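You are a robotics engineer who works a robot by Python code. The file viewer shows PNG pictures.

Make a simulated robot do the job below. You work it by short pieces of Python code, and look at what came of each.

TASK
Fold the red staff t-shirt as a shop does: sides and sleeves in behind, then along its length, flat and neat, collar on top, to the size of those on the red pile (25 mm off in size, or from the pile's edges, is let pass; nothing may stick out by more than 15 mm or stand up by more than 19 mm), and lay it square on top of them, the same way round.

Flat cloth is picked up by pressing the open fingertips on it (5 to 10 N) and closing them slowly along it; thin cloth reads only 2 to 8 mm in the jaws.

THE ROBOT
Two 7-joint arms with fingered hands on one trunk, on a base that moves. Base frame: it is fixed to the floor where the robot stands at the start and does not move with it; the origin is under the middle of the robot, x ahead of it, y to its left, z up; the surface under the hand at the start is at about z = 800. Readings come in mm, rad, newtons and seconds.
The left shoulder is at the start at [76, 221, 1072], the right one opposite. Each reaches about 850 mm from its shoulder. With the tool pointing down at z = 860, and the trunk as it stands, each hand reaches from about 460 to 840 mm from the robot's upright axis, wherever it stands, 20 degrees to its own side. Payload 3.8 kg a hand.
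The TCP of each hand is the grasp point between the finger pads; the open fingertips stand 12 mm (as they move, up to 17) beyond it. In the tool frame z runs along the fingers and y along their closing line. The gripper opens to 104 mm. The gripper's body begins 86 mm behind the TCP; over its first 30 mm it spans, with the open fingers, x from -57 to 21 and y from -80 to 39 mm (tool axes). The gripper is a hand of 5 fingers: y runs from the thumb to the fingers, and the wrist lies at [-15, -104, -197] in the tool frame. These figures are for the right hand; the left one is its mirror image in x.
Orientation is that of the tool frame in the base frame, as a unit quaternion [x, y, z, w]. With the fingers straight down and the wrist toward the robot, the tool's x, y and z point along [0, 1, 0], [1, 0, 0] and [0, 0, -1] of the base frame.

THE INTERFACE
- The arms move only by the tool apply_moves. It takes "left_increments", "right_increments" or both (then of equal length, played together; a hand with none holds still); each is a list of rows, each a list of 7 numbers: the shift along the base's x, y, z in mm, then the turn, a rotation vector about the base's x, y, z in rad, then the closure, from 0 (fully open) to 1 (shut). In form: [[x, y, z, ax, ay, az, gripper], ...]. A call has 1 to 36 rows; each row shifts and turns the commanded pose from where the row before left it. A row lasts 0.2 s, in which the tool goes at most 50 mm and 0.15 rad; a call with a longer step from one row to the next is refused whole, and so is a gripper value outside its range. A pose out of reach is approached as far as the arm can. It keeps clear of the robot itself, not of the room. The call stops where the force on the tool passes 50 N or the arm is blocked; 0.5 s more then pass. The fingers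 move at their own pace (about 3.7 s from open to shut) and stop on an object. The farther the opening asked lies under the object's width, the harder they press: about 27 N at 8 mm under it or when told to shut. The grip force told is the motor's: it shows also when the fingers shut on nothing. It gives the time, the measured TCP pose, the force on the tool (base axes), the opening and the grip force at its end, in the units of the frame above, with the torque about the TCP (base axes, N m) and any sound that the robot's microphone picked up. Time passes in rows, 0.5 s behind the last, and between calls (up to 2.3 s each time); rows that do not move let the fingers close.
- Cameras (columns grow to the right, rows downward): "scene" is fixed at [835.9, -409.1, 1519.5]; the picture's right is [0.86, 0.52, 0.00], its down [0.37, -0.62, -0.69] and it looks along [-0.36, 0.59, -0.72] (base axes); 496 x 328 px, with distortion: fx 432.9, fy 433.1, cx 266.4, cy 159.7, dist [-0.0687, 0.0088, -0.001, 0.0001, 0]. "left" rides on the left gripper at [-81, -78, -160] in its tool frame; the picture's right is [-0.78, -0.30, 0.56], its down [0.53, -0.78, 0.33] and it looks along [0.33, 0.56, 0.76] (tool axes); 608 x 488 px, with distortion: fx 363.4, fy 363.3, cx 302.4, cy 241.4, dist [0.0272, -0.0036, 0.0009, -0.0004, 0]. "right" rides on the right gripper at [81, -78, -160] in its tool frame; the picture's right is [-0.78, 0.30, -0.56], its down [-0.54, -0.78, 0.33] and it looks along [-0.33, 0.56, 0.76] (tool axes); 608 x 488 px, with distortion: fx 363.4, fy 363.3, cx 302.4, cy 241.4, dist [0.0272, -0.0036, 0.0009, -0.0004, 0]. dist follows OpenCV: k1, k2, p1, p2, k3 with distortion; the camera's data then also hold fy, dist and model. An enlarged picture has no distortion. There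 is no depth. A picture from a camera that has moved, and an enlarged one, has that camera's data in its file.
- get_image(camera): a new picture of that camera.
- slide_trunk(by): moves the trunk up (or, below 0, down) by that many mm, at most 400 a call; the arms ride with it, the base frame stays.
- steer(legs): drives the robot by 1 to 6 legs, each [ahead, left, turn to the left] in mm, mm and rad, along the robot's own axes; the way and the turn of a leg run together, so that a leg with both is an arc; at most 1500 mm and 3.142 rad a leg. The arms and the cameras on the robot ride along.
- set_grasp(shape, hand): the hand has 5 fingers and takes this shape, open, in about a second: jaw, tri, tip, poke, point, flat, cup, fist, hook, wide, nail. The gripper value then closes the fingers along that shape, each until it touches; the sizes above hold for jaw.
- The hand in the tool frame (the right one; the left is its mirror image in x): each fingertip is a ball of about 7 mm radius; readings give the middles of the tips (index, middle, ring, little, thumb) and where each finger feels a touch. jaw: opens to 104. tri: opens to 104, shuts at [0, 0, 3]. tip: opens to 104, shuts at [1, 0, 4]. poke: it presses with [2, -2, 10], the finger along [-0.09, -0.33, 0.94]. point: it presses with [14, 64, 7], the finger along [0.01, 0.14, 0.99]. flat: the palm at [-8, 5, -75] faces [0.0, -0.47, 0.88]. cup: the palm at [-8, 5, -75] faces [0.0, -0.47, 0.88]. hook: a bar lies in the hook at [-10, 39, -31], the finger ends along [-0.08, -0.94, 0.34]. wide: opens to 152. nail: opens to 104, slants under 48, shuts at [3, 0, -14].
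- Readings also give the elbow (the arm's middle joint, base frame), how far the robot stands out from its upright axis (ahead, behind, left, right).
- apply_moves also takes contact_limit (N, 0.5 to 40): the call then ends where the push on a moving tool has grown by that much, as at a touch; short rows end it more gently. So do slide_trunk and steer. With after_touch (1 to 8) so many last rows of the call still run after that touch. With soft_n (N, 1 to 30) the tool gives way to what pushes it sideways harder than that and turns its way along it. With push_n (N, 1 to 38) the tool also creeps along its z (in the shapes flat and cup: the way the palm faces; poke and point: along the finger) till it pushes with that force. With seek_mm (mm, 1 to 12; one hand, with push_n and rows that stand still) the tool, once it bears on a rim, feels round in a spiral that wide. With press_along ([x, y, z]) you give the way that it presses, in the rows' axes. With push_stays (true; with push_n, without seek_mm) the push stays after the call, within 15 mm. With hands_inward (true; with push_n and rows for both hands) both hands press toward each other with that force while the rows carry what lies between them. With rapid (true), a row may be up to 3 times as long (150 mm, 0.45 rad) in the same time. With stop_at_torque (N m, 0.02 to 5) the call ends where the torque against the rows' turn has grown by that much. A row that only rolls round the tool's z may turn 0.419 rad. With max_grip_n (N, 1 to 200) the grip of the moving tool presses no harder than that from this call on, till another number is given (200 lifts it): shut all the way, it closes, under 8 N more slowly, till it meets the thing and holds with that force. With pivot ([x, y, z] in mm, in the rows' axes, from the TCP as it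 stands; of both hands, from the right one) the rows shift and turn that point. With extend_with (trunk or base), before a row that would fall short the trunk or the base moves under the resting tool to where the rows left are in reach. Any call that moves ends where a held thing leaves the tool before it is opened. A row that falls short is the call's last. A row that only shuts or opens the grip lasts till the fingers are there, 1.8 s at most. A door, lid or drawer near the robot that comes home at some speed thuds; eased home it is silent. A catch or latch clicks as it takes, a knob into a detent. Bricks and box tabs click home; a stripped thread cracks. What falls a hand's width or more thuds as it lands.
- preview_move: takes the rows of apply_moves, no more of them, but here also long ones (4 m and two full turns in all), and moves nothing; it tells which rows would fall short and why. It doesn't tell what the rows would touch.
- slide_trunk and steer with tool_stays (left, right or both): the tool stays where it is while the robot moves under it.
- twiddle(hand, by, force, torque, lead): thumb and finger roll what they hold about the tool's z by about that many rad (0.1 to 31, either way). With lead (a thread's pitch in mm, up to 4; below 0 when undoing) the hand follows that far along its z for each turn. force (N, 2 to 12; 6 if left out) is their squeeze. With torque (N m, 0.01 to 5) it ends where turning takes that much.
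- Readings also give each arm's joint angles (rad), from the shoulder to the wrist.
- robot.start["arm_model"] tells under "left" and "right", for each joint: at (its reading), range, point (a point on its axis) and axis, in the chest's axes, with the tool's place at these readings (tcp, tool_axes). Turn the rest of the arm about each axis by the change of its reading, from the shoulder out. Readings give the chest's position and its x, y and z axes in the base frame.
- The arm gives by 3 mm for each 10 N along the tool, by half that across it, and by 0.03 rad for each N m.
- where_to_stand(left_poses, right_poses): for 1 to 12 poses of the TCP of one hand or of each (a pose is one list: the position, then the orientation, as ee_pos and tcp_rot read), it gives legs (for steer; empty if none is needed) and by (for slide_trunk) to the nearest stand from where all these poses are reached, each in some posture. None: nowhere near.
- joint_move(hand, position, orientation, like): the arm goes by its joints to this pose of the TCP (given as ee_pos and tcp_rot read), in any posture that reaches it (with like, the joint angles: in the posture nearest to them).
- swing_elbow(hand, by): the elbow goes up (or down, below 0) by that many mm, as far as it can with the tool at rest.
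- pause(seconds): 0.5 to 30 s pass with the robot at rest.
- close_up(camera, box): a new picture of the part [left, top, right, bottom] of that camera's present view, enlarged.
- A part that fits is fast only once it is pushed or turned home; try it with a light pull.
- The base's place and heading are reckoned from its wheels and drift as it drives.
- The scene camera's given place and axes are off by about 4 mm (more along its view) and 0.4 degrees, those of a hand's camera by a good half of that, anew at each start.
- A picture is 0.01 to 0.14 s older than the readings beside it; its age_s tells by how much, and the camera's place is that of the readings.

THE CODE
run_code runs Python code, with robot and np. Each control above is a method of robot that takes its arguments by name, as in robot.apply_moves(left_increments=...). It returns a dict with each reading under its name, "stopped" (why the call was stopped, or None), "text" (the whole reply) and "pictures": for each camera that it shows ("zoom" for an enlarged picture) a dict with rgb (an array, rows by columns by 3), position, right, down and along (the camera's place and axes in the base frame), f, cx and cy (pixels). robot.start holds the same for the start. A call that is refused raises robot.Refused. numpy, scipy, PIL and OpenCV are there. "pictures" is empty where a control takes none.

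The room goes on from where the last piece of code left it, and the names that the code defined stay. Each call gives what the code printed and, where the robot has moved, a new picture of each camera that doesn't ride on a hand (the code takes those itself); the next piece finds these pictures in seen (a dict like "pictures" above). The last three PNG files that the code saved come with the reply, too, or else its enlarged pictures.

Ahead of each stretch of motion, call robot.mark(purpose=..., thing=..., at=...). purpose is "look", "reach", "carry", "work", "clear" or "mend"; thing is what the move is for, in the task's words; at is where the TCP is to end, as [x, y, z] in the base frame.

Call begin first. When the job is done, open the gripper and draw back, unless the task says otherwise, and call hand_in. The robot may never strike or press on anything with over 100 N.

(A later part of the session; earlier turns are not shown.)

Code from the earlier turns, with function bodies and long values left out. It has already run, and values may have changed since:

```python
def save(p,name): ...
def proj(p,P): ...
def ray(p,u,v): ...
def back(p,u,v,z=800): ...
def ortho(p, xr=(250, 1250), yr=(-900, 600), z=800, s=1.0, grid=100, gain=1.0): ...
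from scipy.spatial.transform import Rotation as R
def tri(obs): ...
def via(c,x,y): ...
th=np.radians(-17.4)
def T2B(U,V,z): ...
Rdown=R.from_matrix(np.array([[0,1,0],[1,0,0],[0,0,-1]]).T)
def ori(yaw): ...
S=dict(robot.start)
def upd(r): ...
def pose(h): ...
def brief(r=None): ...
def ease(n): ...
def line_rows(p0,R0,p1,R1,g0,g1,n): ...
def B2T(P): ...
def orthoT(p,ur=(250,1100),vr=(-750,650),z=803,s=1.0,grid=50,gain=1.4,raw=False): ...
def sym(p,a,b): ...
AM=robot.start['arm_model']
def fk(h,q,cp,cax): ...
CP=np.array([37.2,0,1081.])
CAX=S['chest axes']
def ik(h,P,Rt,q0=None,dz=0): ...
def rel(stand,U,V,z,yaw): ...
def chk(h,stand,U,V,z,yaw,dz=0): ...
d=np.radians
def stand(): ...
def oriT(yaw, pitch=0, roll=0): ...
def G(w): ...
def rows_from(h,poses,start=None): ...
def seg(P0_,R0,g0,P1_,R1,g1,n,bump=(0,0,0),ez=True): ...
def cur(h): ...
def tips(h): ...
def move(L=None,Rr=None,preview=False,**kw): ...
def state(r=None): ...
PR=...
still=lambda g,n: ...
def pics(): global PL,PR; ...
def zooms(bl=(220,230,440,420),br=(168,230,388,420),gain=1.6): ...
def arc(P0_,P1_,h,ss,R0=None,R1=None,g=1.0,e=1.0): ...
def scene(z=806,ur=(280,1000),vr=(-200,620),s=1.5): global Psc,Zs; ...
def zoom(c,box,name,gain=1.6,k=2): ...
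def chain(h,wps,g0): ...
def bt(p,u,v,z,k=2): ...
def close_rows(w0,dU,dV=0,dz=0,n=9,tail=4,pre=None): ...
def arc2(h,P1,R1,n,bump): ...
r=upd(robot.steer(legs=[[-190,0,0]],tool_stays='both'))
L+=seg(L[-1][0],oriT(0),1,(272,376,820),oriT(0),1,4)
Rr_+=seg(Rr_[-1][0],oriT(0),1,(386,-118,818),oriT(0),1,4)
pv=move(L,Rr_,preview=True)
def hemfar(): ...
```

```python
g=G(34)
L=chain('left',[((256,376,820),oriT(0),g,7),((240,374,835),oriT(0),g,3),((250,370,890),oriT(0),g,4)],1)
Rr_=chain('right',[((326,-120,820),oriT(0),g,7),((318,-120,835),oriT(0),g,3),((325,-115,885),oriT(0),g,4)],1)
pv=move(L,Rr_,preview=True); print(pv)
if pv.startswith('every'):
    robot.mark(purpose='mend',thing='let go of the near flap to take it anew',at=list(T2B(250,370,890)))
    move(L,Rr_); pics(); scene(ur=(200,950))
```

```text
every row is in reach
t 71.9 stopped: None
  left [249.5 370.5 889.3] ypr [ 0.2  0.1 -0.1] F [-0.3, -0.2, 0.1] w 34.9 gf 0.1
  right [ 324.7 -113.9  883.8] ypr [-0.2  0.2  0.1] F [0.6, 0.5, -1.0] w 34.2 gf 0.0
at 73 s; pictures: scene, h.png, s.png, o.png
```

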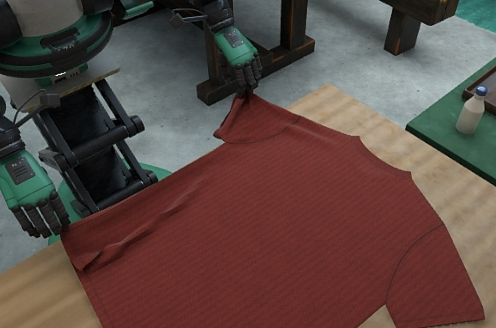

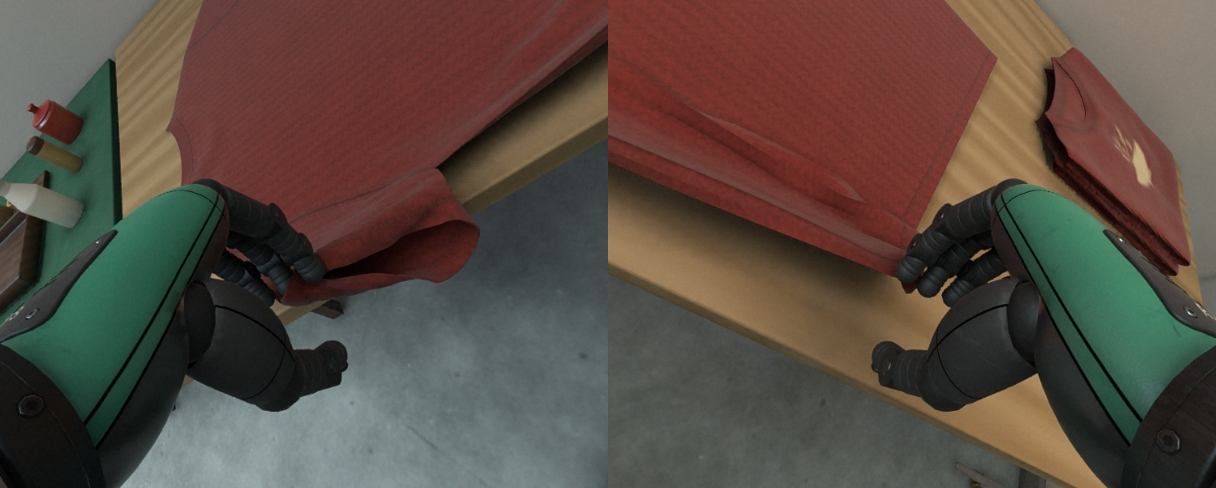

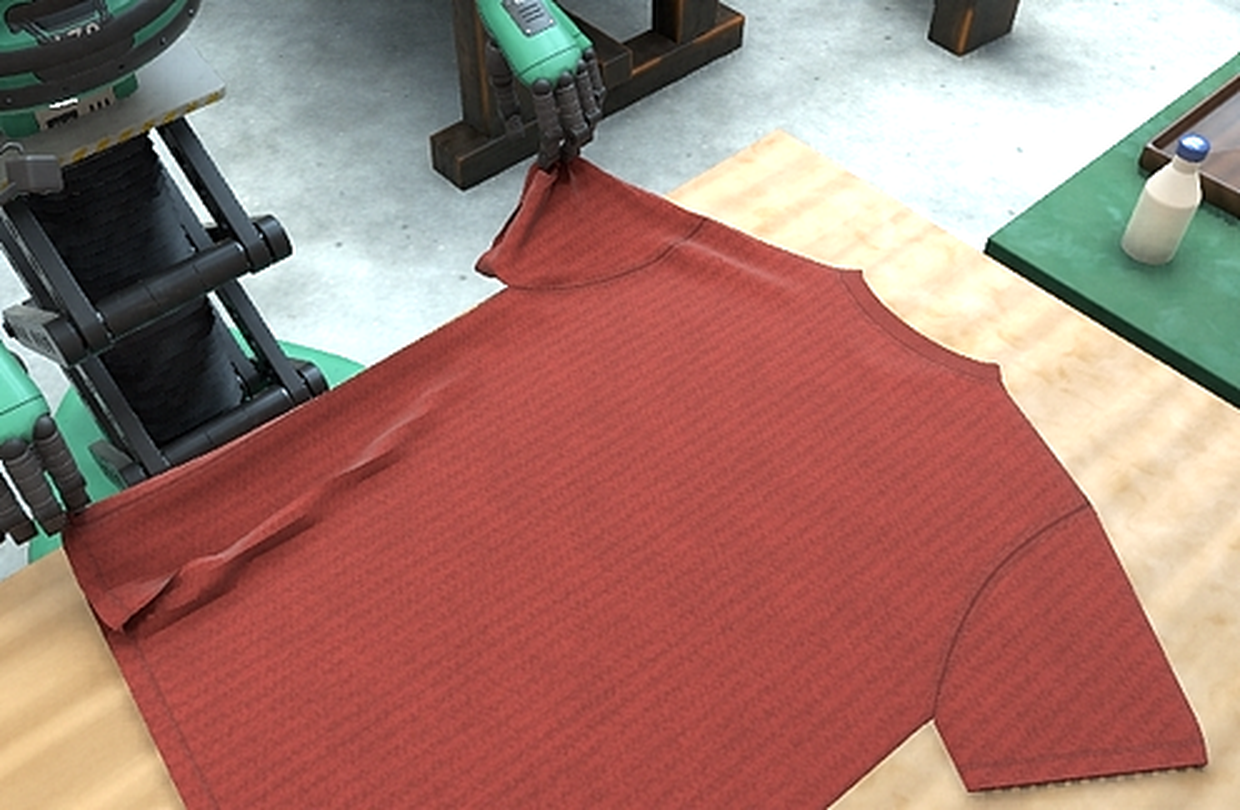

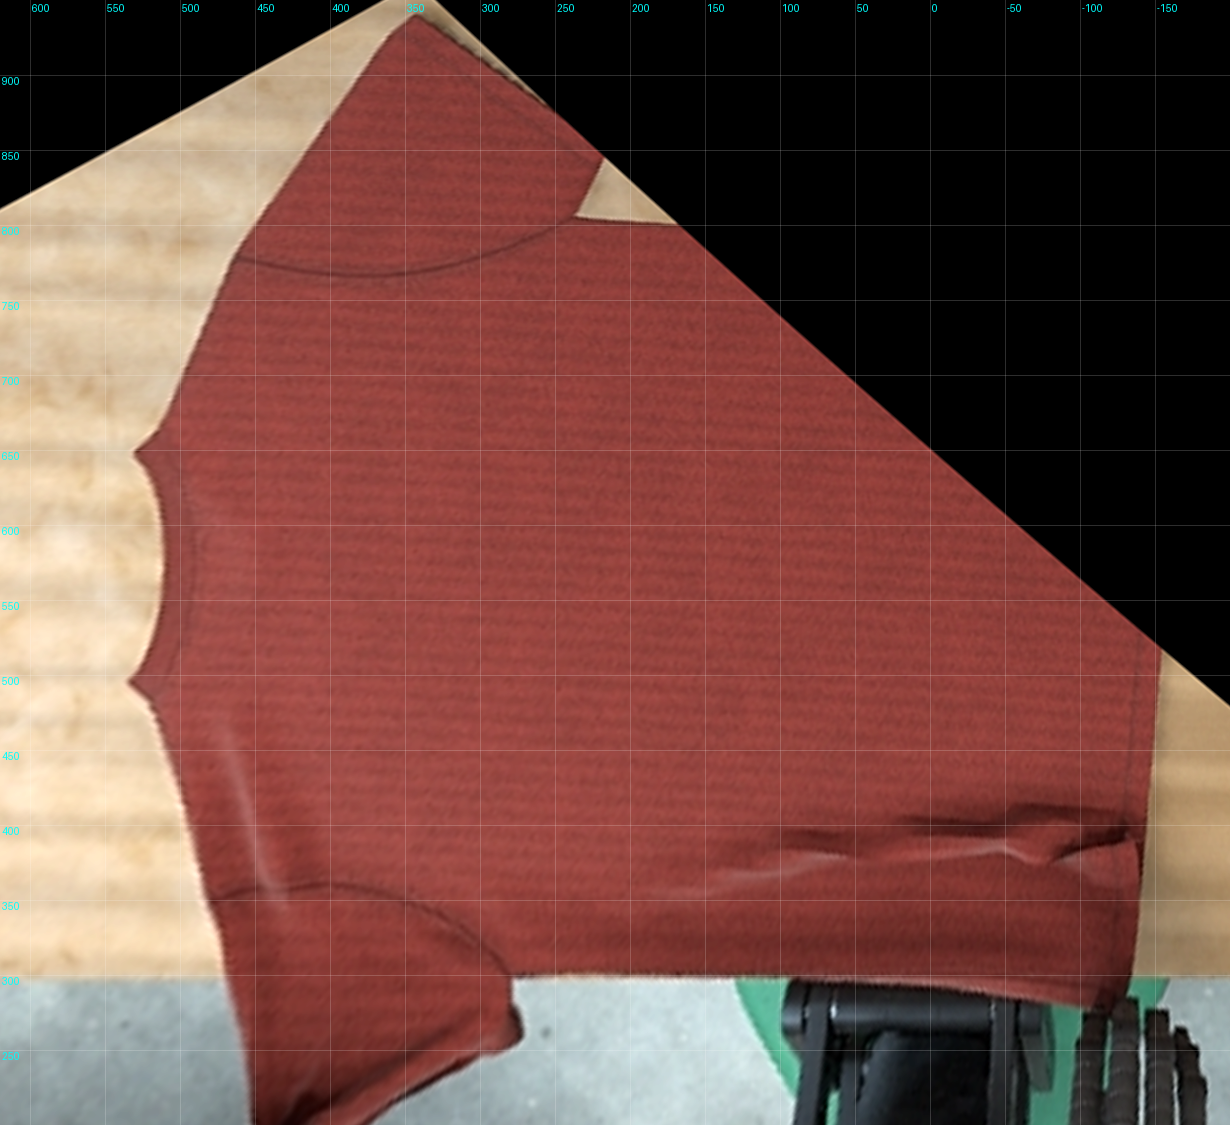

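```python
zooms(bl=(220,210,400,350),br=(240,200,400,330),gain=1.9)
za=zoom('scene',(200,70,300,150),'z1.png',k=2,gain=1.8)
zd=zoom('scene',(20,200,130,290),'z2.png',k=2,gain=1.8)
print(S['text'])
```

```text
time: 71.9
left_ee_pos: [348.9, 278.9, 889.3]
left_tcp_rot: [0.805, 0.593, -0.001, 0.0]
left_force: [-0.3, -0.2, 0.1]
left_wrist_torque: [0.03, -0.03, 0.01]
left_grip_width: 34.9
left_finger_force: 0.1
left_shape: jaw
left_fingertips: [[-6.9, 24.6, 3.8], [11.4, 24.7, 3.8], [27.2, 23.1, -0.3], [43.4, 26.0, -11.6], [-0.3, -25.3, 3.5]]
left_joint angles: [1.714, 1.67, -1.426, 2.494, 1.121, -1.176, 0.925]
left_elbow: [87.8, 609.1, 1077.1]
right_ee_pos: [275.8, -205.8, 883.8]
right_tcp_rot: [0.807, 0.591, 0.0, -0.002]
right_force: [0.6, 0.5, -1.0]
right_wrist_torque: [-0.03, 0.01, -0.01]
right_grip_width: 34.2
right_finger_force: 0.0
right_shape: jaw
right_fingertips: [[6.2, 23.4, 4.1], [-10.4, 23.3, 2.7], [-27.9, 25.0, -0.3], [-43.1, 26.5, -11.6], [0.1, -25.2, 3.2]]
right_joint angles: [1.428, 1.194, -1.141, 2.251, 0.967, -1.379, 1.038]
right_elbow: [-91.9, -380.0, 1036.0]
left joints allow a turn about the tool's z of: [3.84, -0.175]
right joints allow a turn about the tool's z of: [2.094, -3.84]
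trunk travel left (down, up): [-159.0, 298.0]
robot x, y, heading: [-140.5, 139.0, -0.309]
stands out: [560.0, 360.0, 580.0, 550.0]
chest position: [-105.1, 130.2, 1081.6]
chest axes: [[0.9278, -0.2938, -0.2297], [0.3019, 0.9533, 0.0], [0.219, -0.0693, 0.9733]]
at 74 s; pictures: z.png, z1.png, z2.png
```

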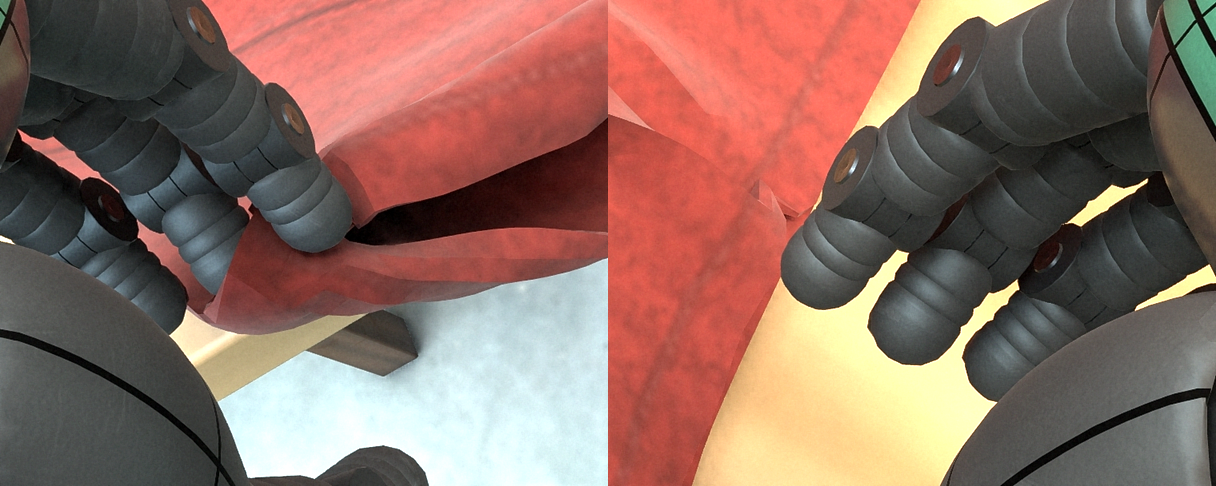

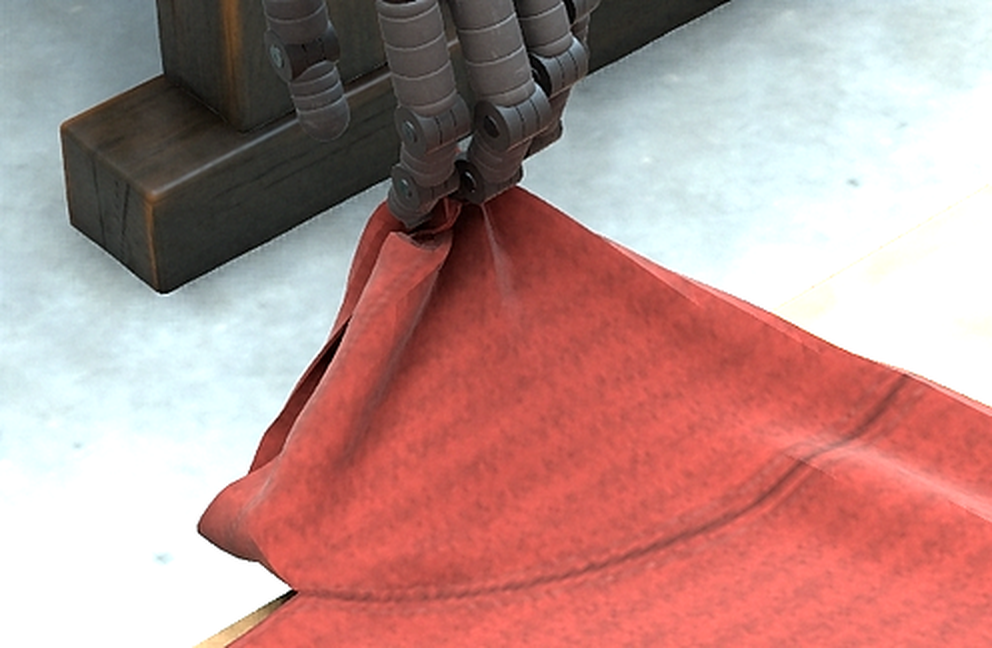

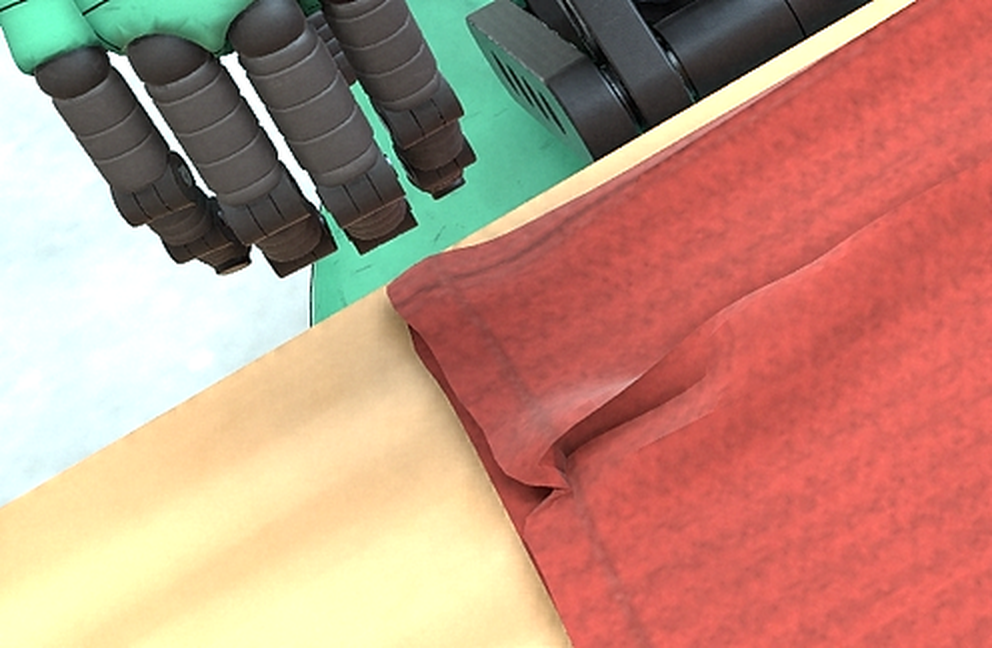

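```python
move(chain('left',[((235,372,885),oriT(0,d(10)),G(100),13),((235,372,885),oriT(0,d(10)),G(100),3)],G(34)),None); pics(); scene(ur=(150,950))
```

```text
t 74.6 stopped: None
  left [249.8 370.9 889.1] ypr [-0.  -1.3  0. ] F [-0.2, -0.4, 0.1] w 47.5 gf 0.0
  right [ 324.9 -114.2  884.8] ypr [-0.2  0.2  0.1] F [0.6, 0.3, -0.5] w 33.5 gf 0.1
  | left hand out of reach, approached as far as the arm can: row 3 (row 3: joint 4 at its end (1 is at the shoulder); short by 4.0 mm and 0.017 rad)
at 75 s; pictures: scene, h.png, s.png, o.png
```

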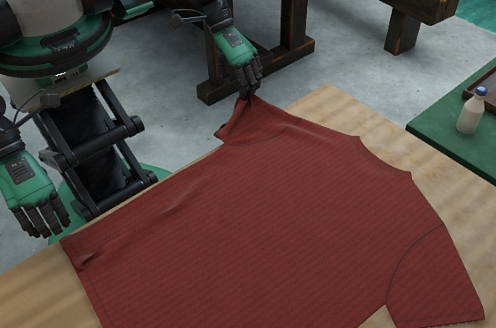

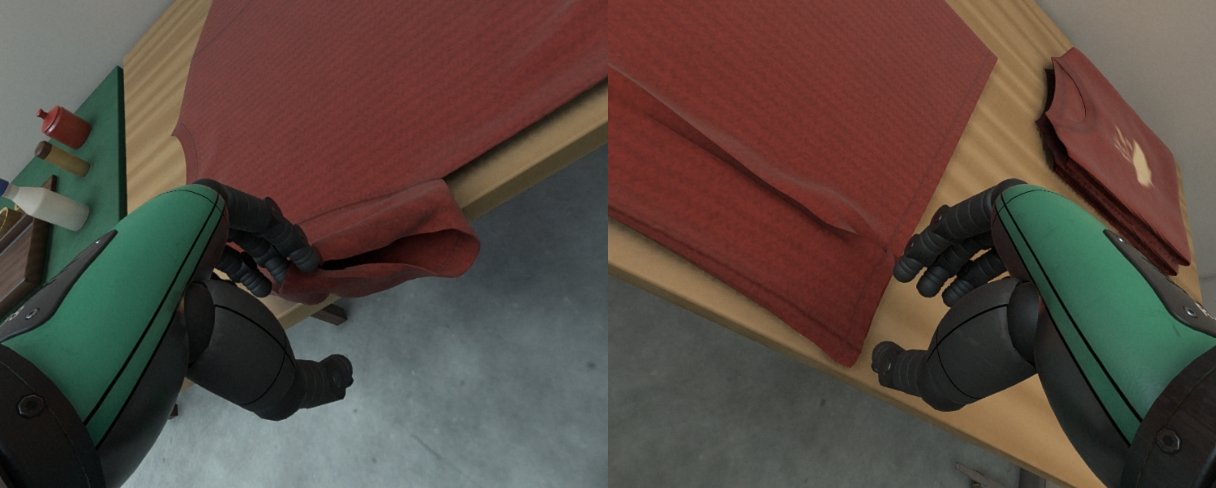

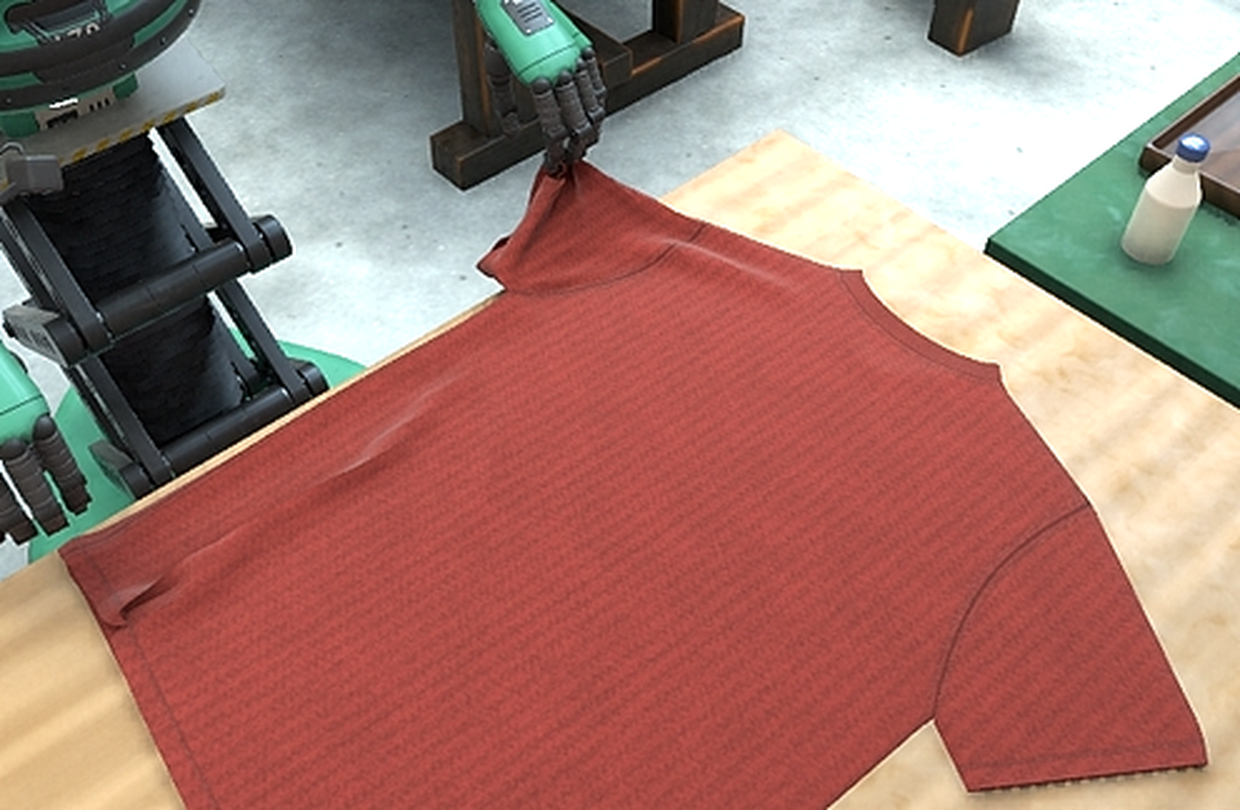

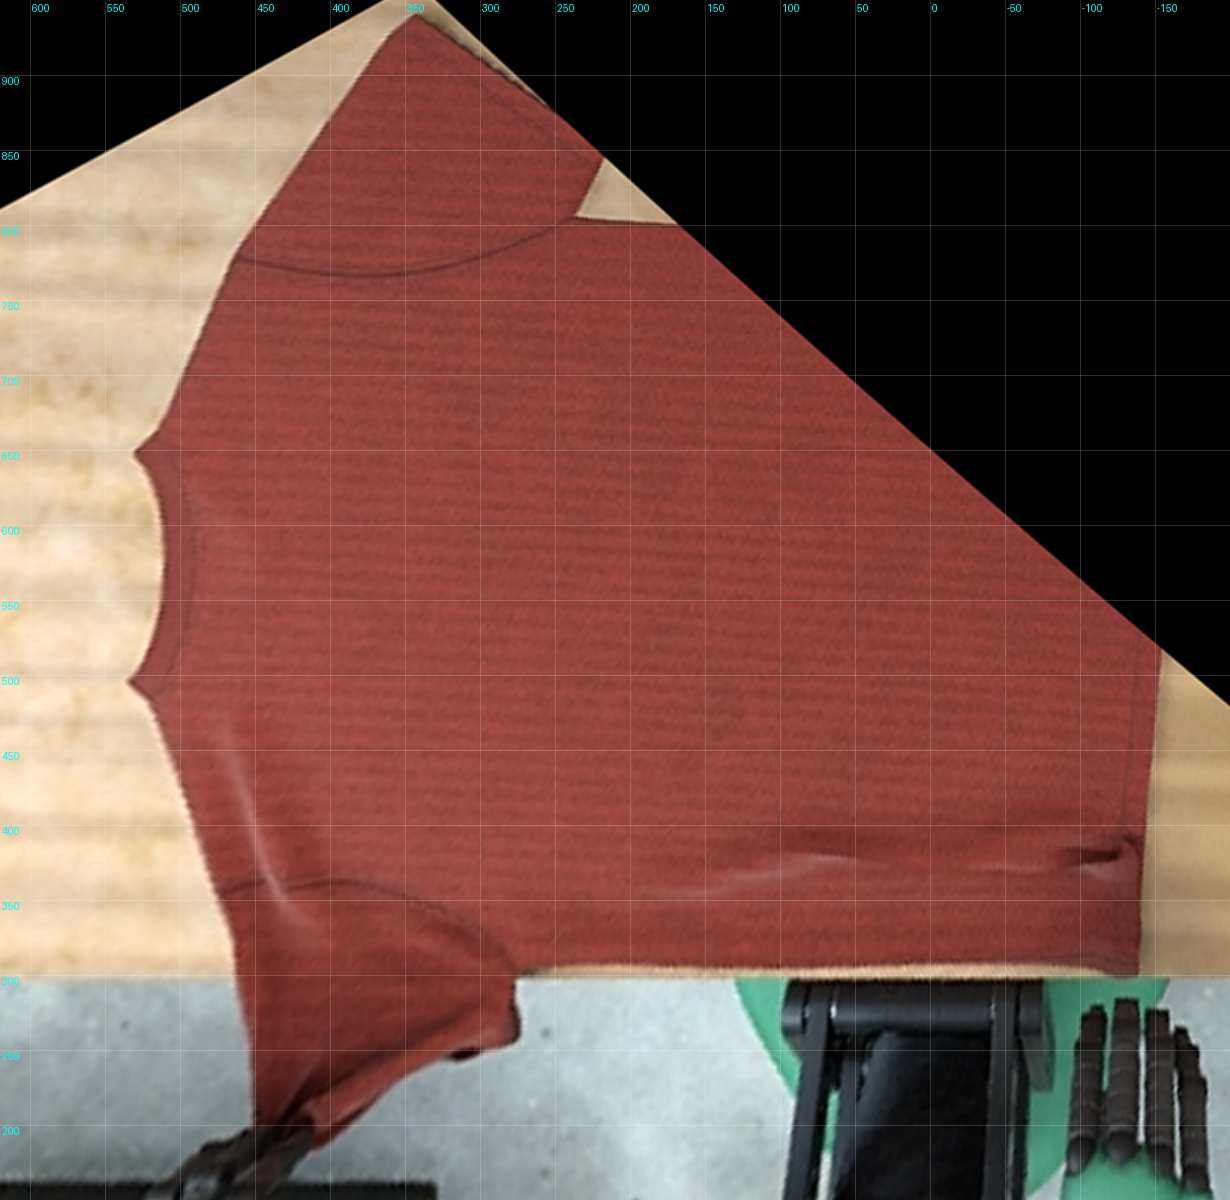

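```python
r=upd(robot.apply_moves(left_increments=[[0,0,0,0,0,0,0.0]]+still(0.0,3))); state(r); pics(); scene(ur=(150,950))
```

```text
t 77.2 stopped: None
  left [249.8 370.9 889.2] ypr [-0.  -1.3  0. ] F [-0.4, -0.2, 0.2] w 96.8 gf 0.1
  right [ 324.9 -114.2  884.8] ypr [-0.2  0.2  0.1] F [0.6, 0.3, -0.6] w 33.5 gf 0.1
at 78 s; pictures: scene, h.png, s.png, o.png
```

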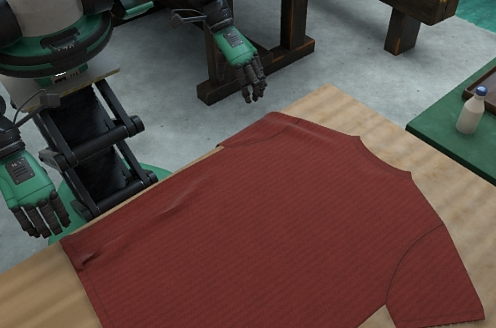

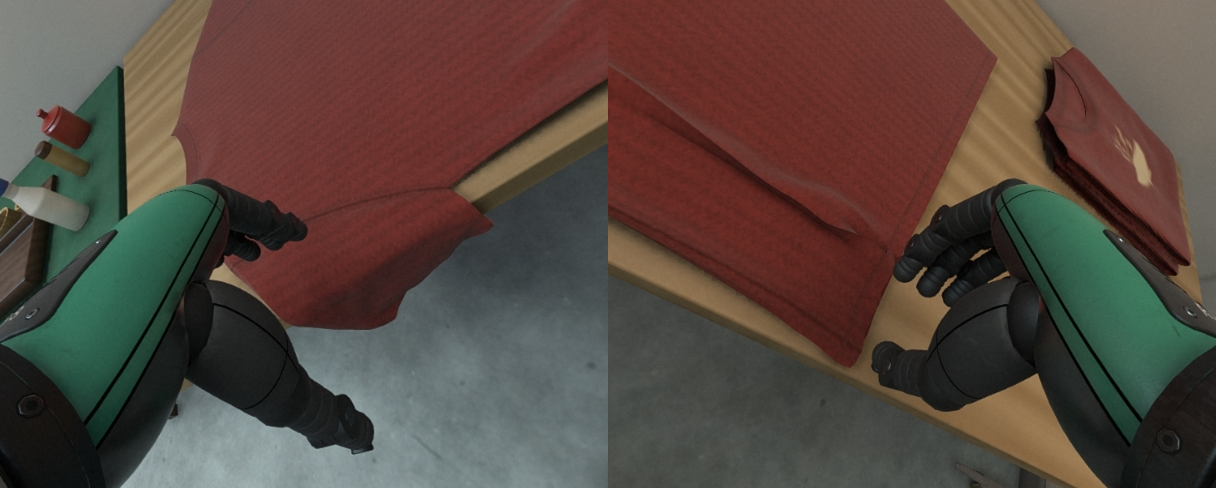

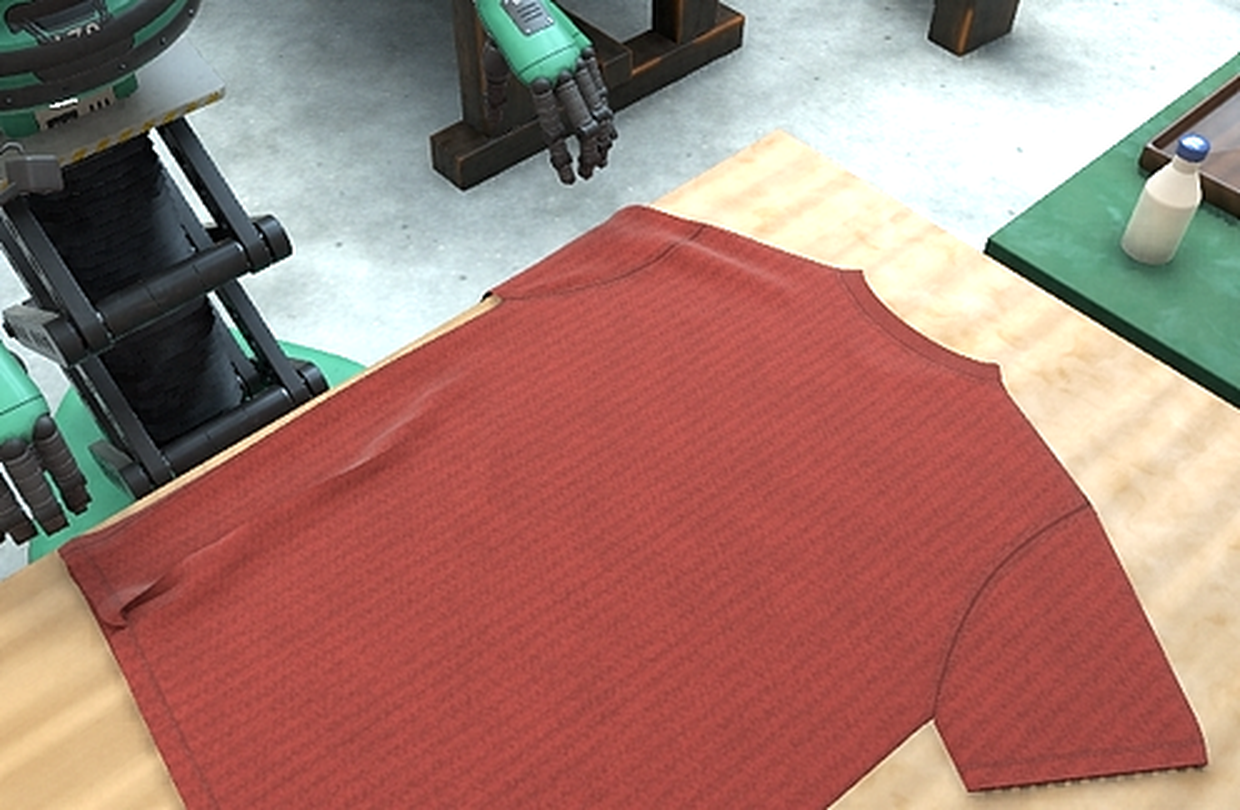

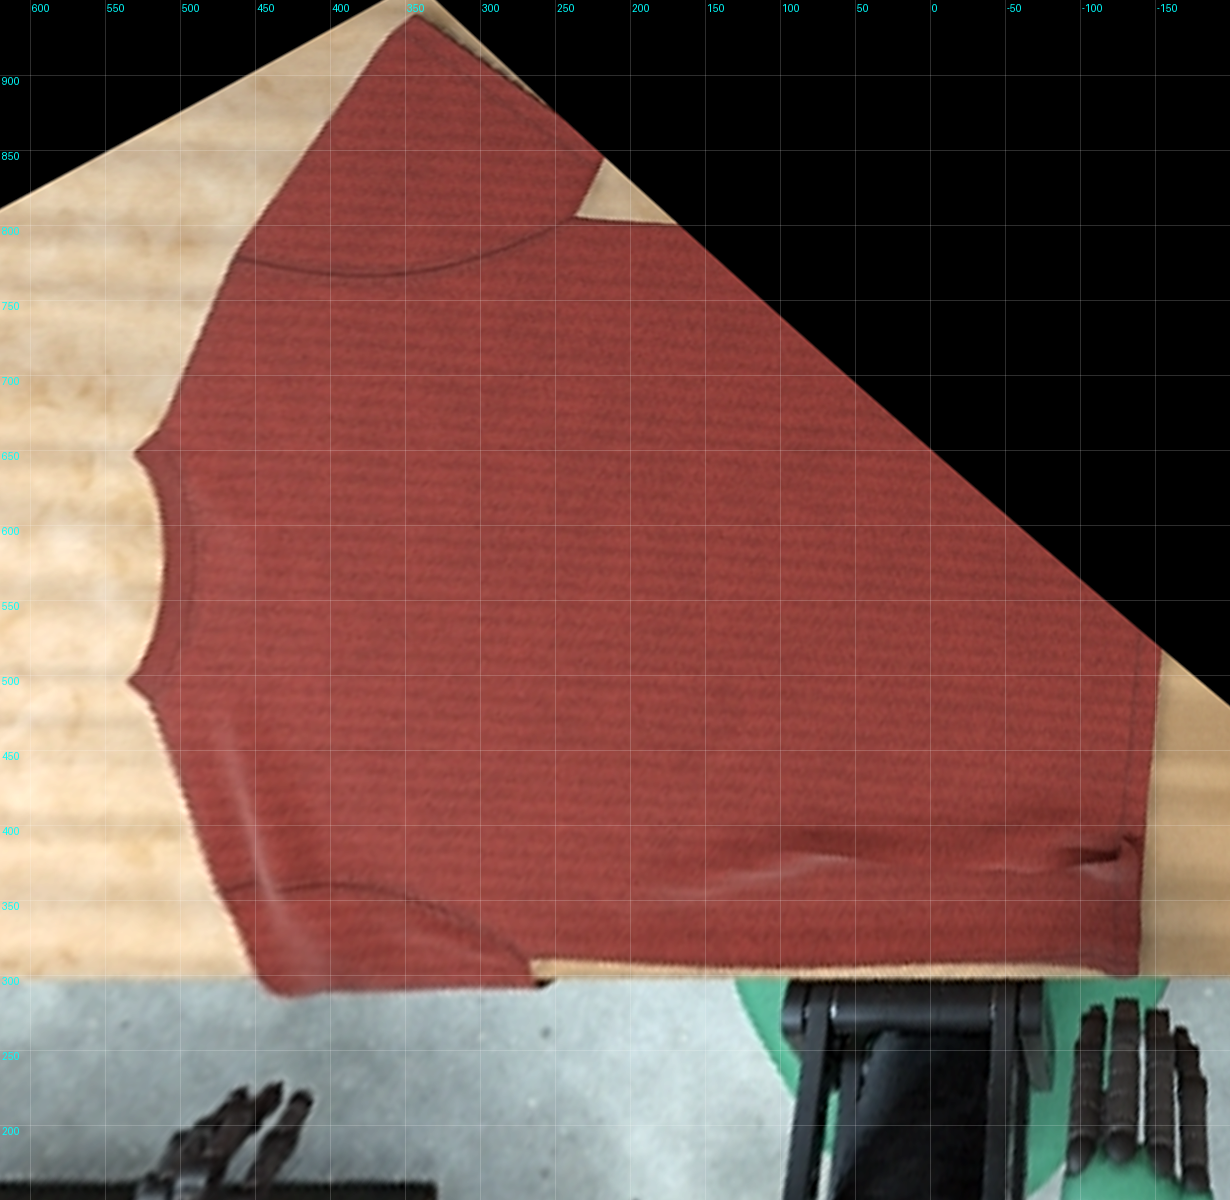

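```python
zb=zoom('left',(240,160,520,380),'z1.png',gain=1.9); ZL1=zb
zc=zoom('right',(90,180,320,390),'z2.png',gain=1.9); ZR1=zc
zd=zoom('scene',(45,215,145,285),'z3.png',k=2,gain=1.6)
```

```text
at 82 s; pictures: z1.png, z2.png, z3.png
```

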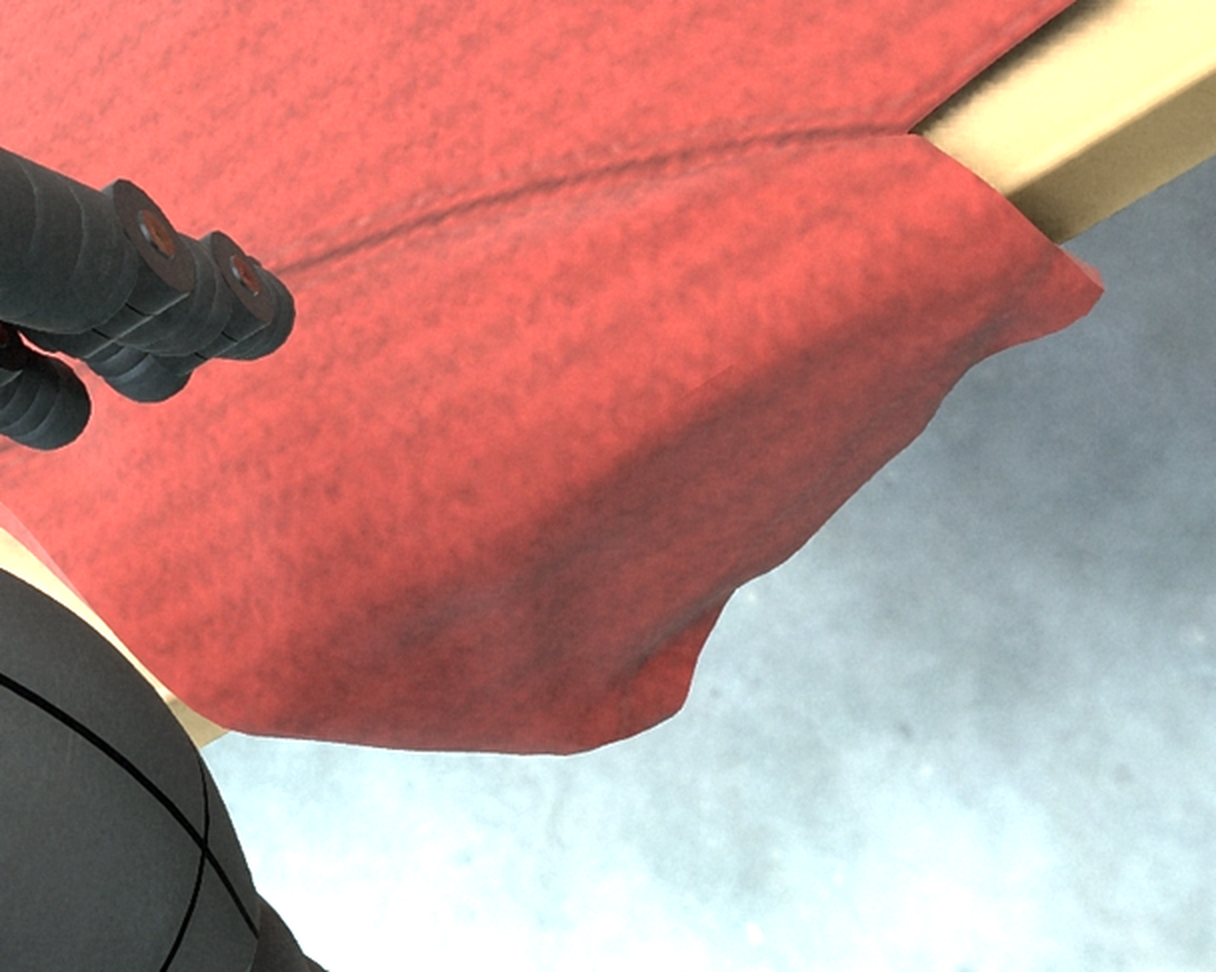

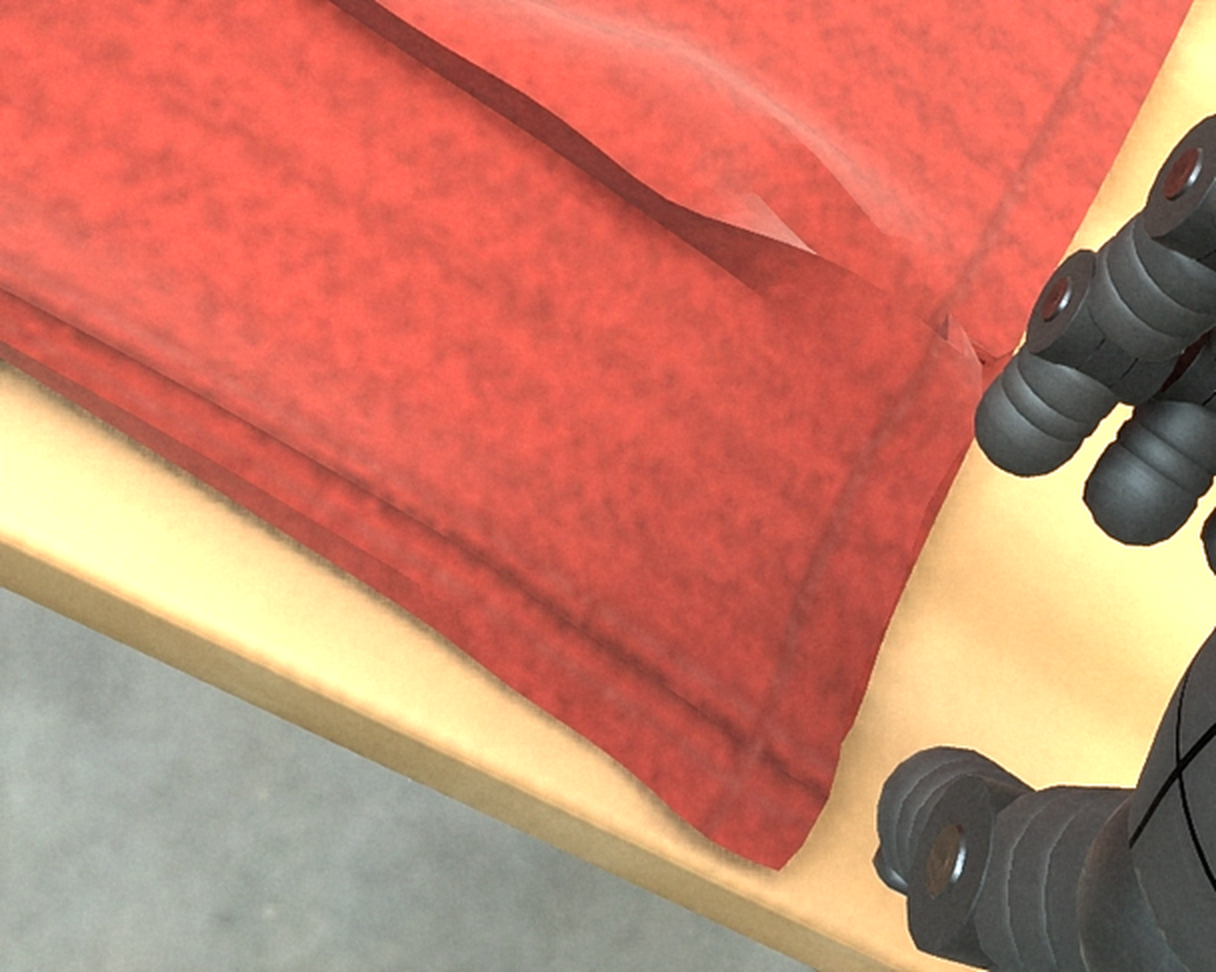

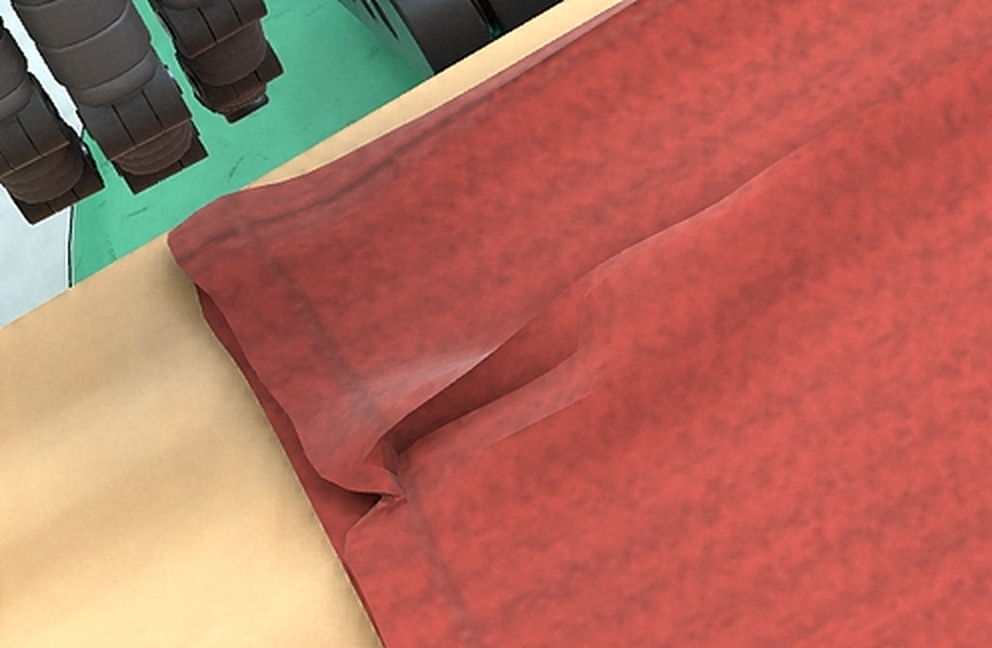

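```python
def oriF(yaw,lean,yaw2=0):
    # hand turned by yaw about the vertical, then leaned forward (fingers toward +U) by lean, then turned by yaw2
    return R.from_euler('z',th+yaw2)*R.from_euler('y',-lean)*R.from_euler('z',yaw)*Rdown
def chkR(h,st,P,Rb,q0=None,dz=0):
    u0,v0,hd=st; c,s=np.cos(hd),np.sin(hd)
    Pr=np.array([c*(P[0]-u0)+s*(P[1]-v0),-s*(P[0]-u0)+c*(P[1]-v0),P[2]]); Rt=(R.from_euler('z',-th-hd)*Rb).as_matrix()
    q,e=ik(h,Pr,Rt,q0,dz); rg=np.array(AM[h]['range']); m=np.minimum(q-rg[:,0],rg[:,1]-q)
    pts=fk(h,q,CP+np.array([0,0,dz]),CAX)[2]
    return q,f'{h} {np.round(P)} err {e:.1f} q {np.round(q,2)} m {m.min():.2f}(j{m.argmin()+1}) elbow {np.round(pts[3])} wrist {np.round(pts[5])}'
st=stand()
for yw in(90,-90):
    q=S['left_joint angles']; print('yaw',yw)
    for P,y_,ln in[((250,385,850),yw/2,10),((230,390,760),yw,45),((280,395,730),yw,65),((280,395,730),yw,80),((230,390,810),yw,60),((300,390,950),yw,40),((425,385,1020),yw,25),((560,380,940),yw,15),((640,375,825),yw,15)]:
        q,t=chkR('left',st,P,oriF(d(y_),d(ln)),q); print('  ',ln,t)
q=S['right_joint angles']
for P,ln in[((290,-115,803),30),((290,-115,803),45),((290,-115,803),60),((380,-120,900),20),((480,-130,820),-20)]:
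    q,t=chkR('right',st,P,oriF(0,d(ln)),q); print('  ',ln,t)
for z_ in(700,720,740): print(bt(ZL1,680,710,z_),bt(ZL1,570,753,z_))
print('corner',bt(ZL1,1100,290,790),'edge',bt(ZL1,1100,135,800),'hem',bt(ZR1,778,868,808),bt(ZR1,825,790,810),'ridge',bt(ZR1,760,235,820),'edge',bt(ZR1,700,890,800))
```

```text
yaw 90
   10 left [250 385 850] err 17.6 q [ 0.64  1.26 -0.52  2.48  0.57 -1.81  1.71] m 0.03(j4) elbow [140. 495. 988.] wrist [ 331.  231. 1034.]
   45 left [230 390 760] err 1.2 q [-0.05  0.97 -0.49  2.48 -0.36 -1.77  2.68] m 0.03(j4) elbow [ 52. 455. 896.] wrist [255. 196. 888.]
   65 left [280 395 730] err 0.0 q [-0.09  0.81 -0.52  2.2  -0.78 -1.46  2.94] m 0.06(j7) elbow [ 32. 421. 862.] wrist [269. 201. 800.]
   80 left [280 395 730] err 4.2 q [-0.37 -0.17  0.02  2.08 -1.57 -0.55  2.97] m 0.03(j7) elbow [-63. 171. 818.] wrist [259. 202. 755.]
   60 left [230 390 810] err 19.9 q [-0.5  -0.37 -0.08  2.48 -1.1  -0.72  2.06] m 0.03(j4) elbow [-83. 113. 850.] wrist [237. 184. 874.]
   40 left [300 390 950] err 0.0 q [ 0.49 -0.37 -0.02  2.47 -1.   -1.73  1.09] m 0.03(j2) elbow [174. 114. 817.] wrist [ 336.  197. 1091.]
   25 left [ 425  385 1020] err 0.0 q [ 1.15 -0.27  0.12  1.75 -1.05 -1.94  1.04] m 0.07(j6) elbow [318. 147. 924.] wrist [ 503.  193. 1192.]
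   15 left [560 380 940] err 0.0 q [ 1.5  -0.16  0.24  0.77 -0.95 -1.69  1.43] m 0.24(j2) elbow [ 360.  181. 1012.] wrist [ 669.  188. 1127.]
   15 left [640 375 825] err 37.8 q [ 1.6  -0.07  0.21  0.19 -0.89 -1.24  1.78] m 0.16(j4) elbow [ 367.  208. 1041.] wrist [ 695.  193. 1007.]
yaw -90
   10 left [250 385 850] err 0.0 q [ 1.74  1.84 -1.65  2.33  1.65 -0.69 -0.41] m 0.18(j4) elbow [  27.  511. 1072.] wrist [ 327.  381. 1033.]
   45 left [230 390 760] err 0.0 q [ 2.13  2.04 -2.39  2.28  1.93 -0.51 -2.05] m 0.18(j3) elbow [ -26.  491. 1015.] wrist [275. 405. 910.]
   65 left [280 395 730] err 28.3 q [ 2.13  1.87 -2.54  2.14  2.68 -0.23 -2.97] m 0.03(j3) elbow [  18.  505. 1027.] wrist [287. 408. 865.]
   80 left [280 395 730] err 66.6 q [ 2.17  2.01 -2.54  2.2   2.5  -0.25 -2.97] m 0.03(j7) elbow [ -16.  493. 1011.] wrist [270. 407. 872.]
   60 left [230 390 810] err 0.0 q [ 1.87  2.12 -2.19  2.37  2.45 -0.35 -2.7 ] m 0.14(j4) elbow [ -55.  483. 1045.] wrist [240. 405. 922.]
   40 left [300 390 950] err 0.0 q [ 2.06  1.76 -1.68  2.18  2.05 -0.9  -1.51] m 0.33(j4) elbow [  51.  513. 1062.] wrist [ 358.  406. 1111.]
   25 left [ 425  385 1020] err 0.0 q [ 2.14  1.13 -1.65  1.44  2.2  -1.25 -1.41] m 0.67(j5) elbow [ 219.  473. 1120.] wrist [ 529.  402. 1205.]
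   15 left [560 380 940] err 17.2 q [ 1.91  0.38 -1.66  0.19  2.32 -1.48 -1.83] m 0.16(j4) elbow [ 357.  301. 1100.] wrist [ 672.  391. 1132.]
   15 left [640 375 825] err 68.5 q [ 1.72  0.33 -1.66  0.19  2.35 -1.13 -1.94] m 0.16(j4) elbow [ 360.  288. 1046.] wrist [ 680.  363. 1016.]
   30 right [ 290 -115  803] err 6.8 q [ 0.33  1.27 -0.71  2.48 -0.27 -1.07  1.47] m 0.03(j4) elbow [ 108. -494.  969.] wrist [ 283. -220.  917.]
   45 right [ 290 -115  803] err 0.0 q [ 0.19  1.25 -0.79  2.44 -0.81 -1.08  1.74] m 0.07(j4) elbow [  92. -492.  959.] wrist [ 253. -219.  869.]
   60 right [ 290 -115  803] err 0.0 q [ 0.16  1.16 -0.88  2.3  -1.28 -1.14  1.97] m 0.22(j4) elbow [  84. -480.  934.] wrist [ 244. -219.  811.]
   20 right [ 380 -120  900] err 0.0 q [ 0.86  1.05 -0.63  2.27  0.49 -1.28  0.95] m 0.24(j4) elbow [ 189. -466.  957.] wrist [ 391. -224. 1050.]
   -20 right [ 480 -130  820] err 0.0 q [ 1.31  0.47 -0.74  1.16  0.79 -1.59  0.38] m 0.42(j6) elbow [ 323. -335.  963.] wrist [ 626. -232. 1041.]
[286.9 379.9 700. ] [290.2 407.8 700. ]
[280.  374.7 720. ] [283.1 401.1 720. ]
[273.2 369.5 740. ] [276.1 394.3 740. ]
corner [283.3 266.2 790. ] edge [301.3 253.3 800. ] hem [ 304.4 -130.3  808. ] [ 316.8 -131.9  810. ] ridge [385.3 -83.3 820. ] edge [ 298.7 -123.5  800. ]
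at 82 s; pictures: none, as the robot has not moved
```

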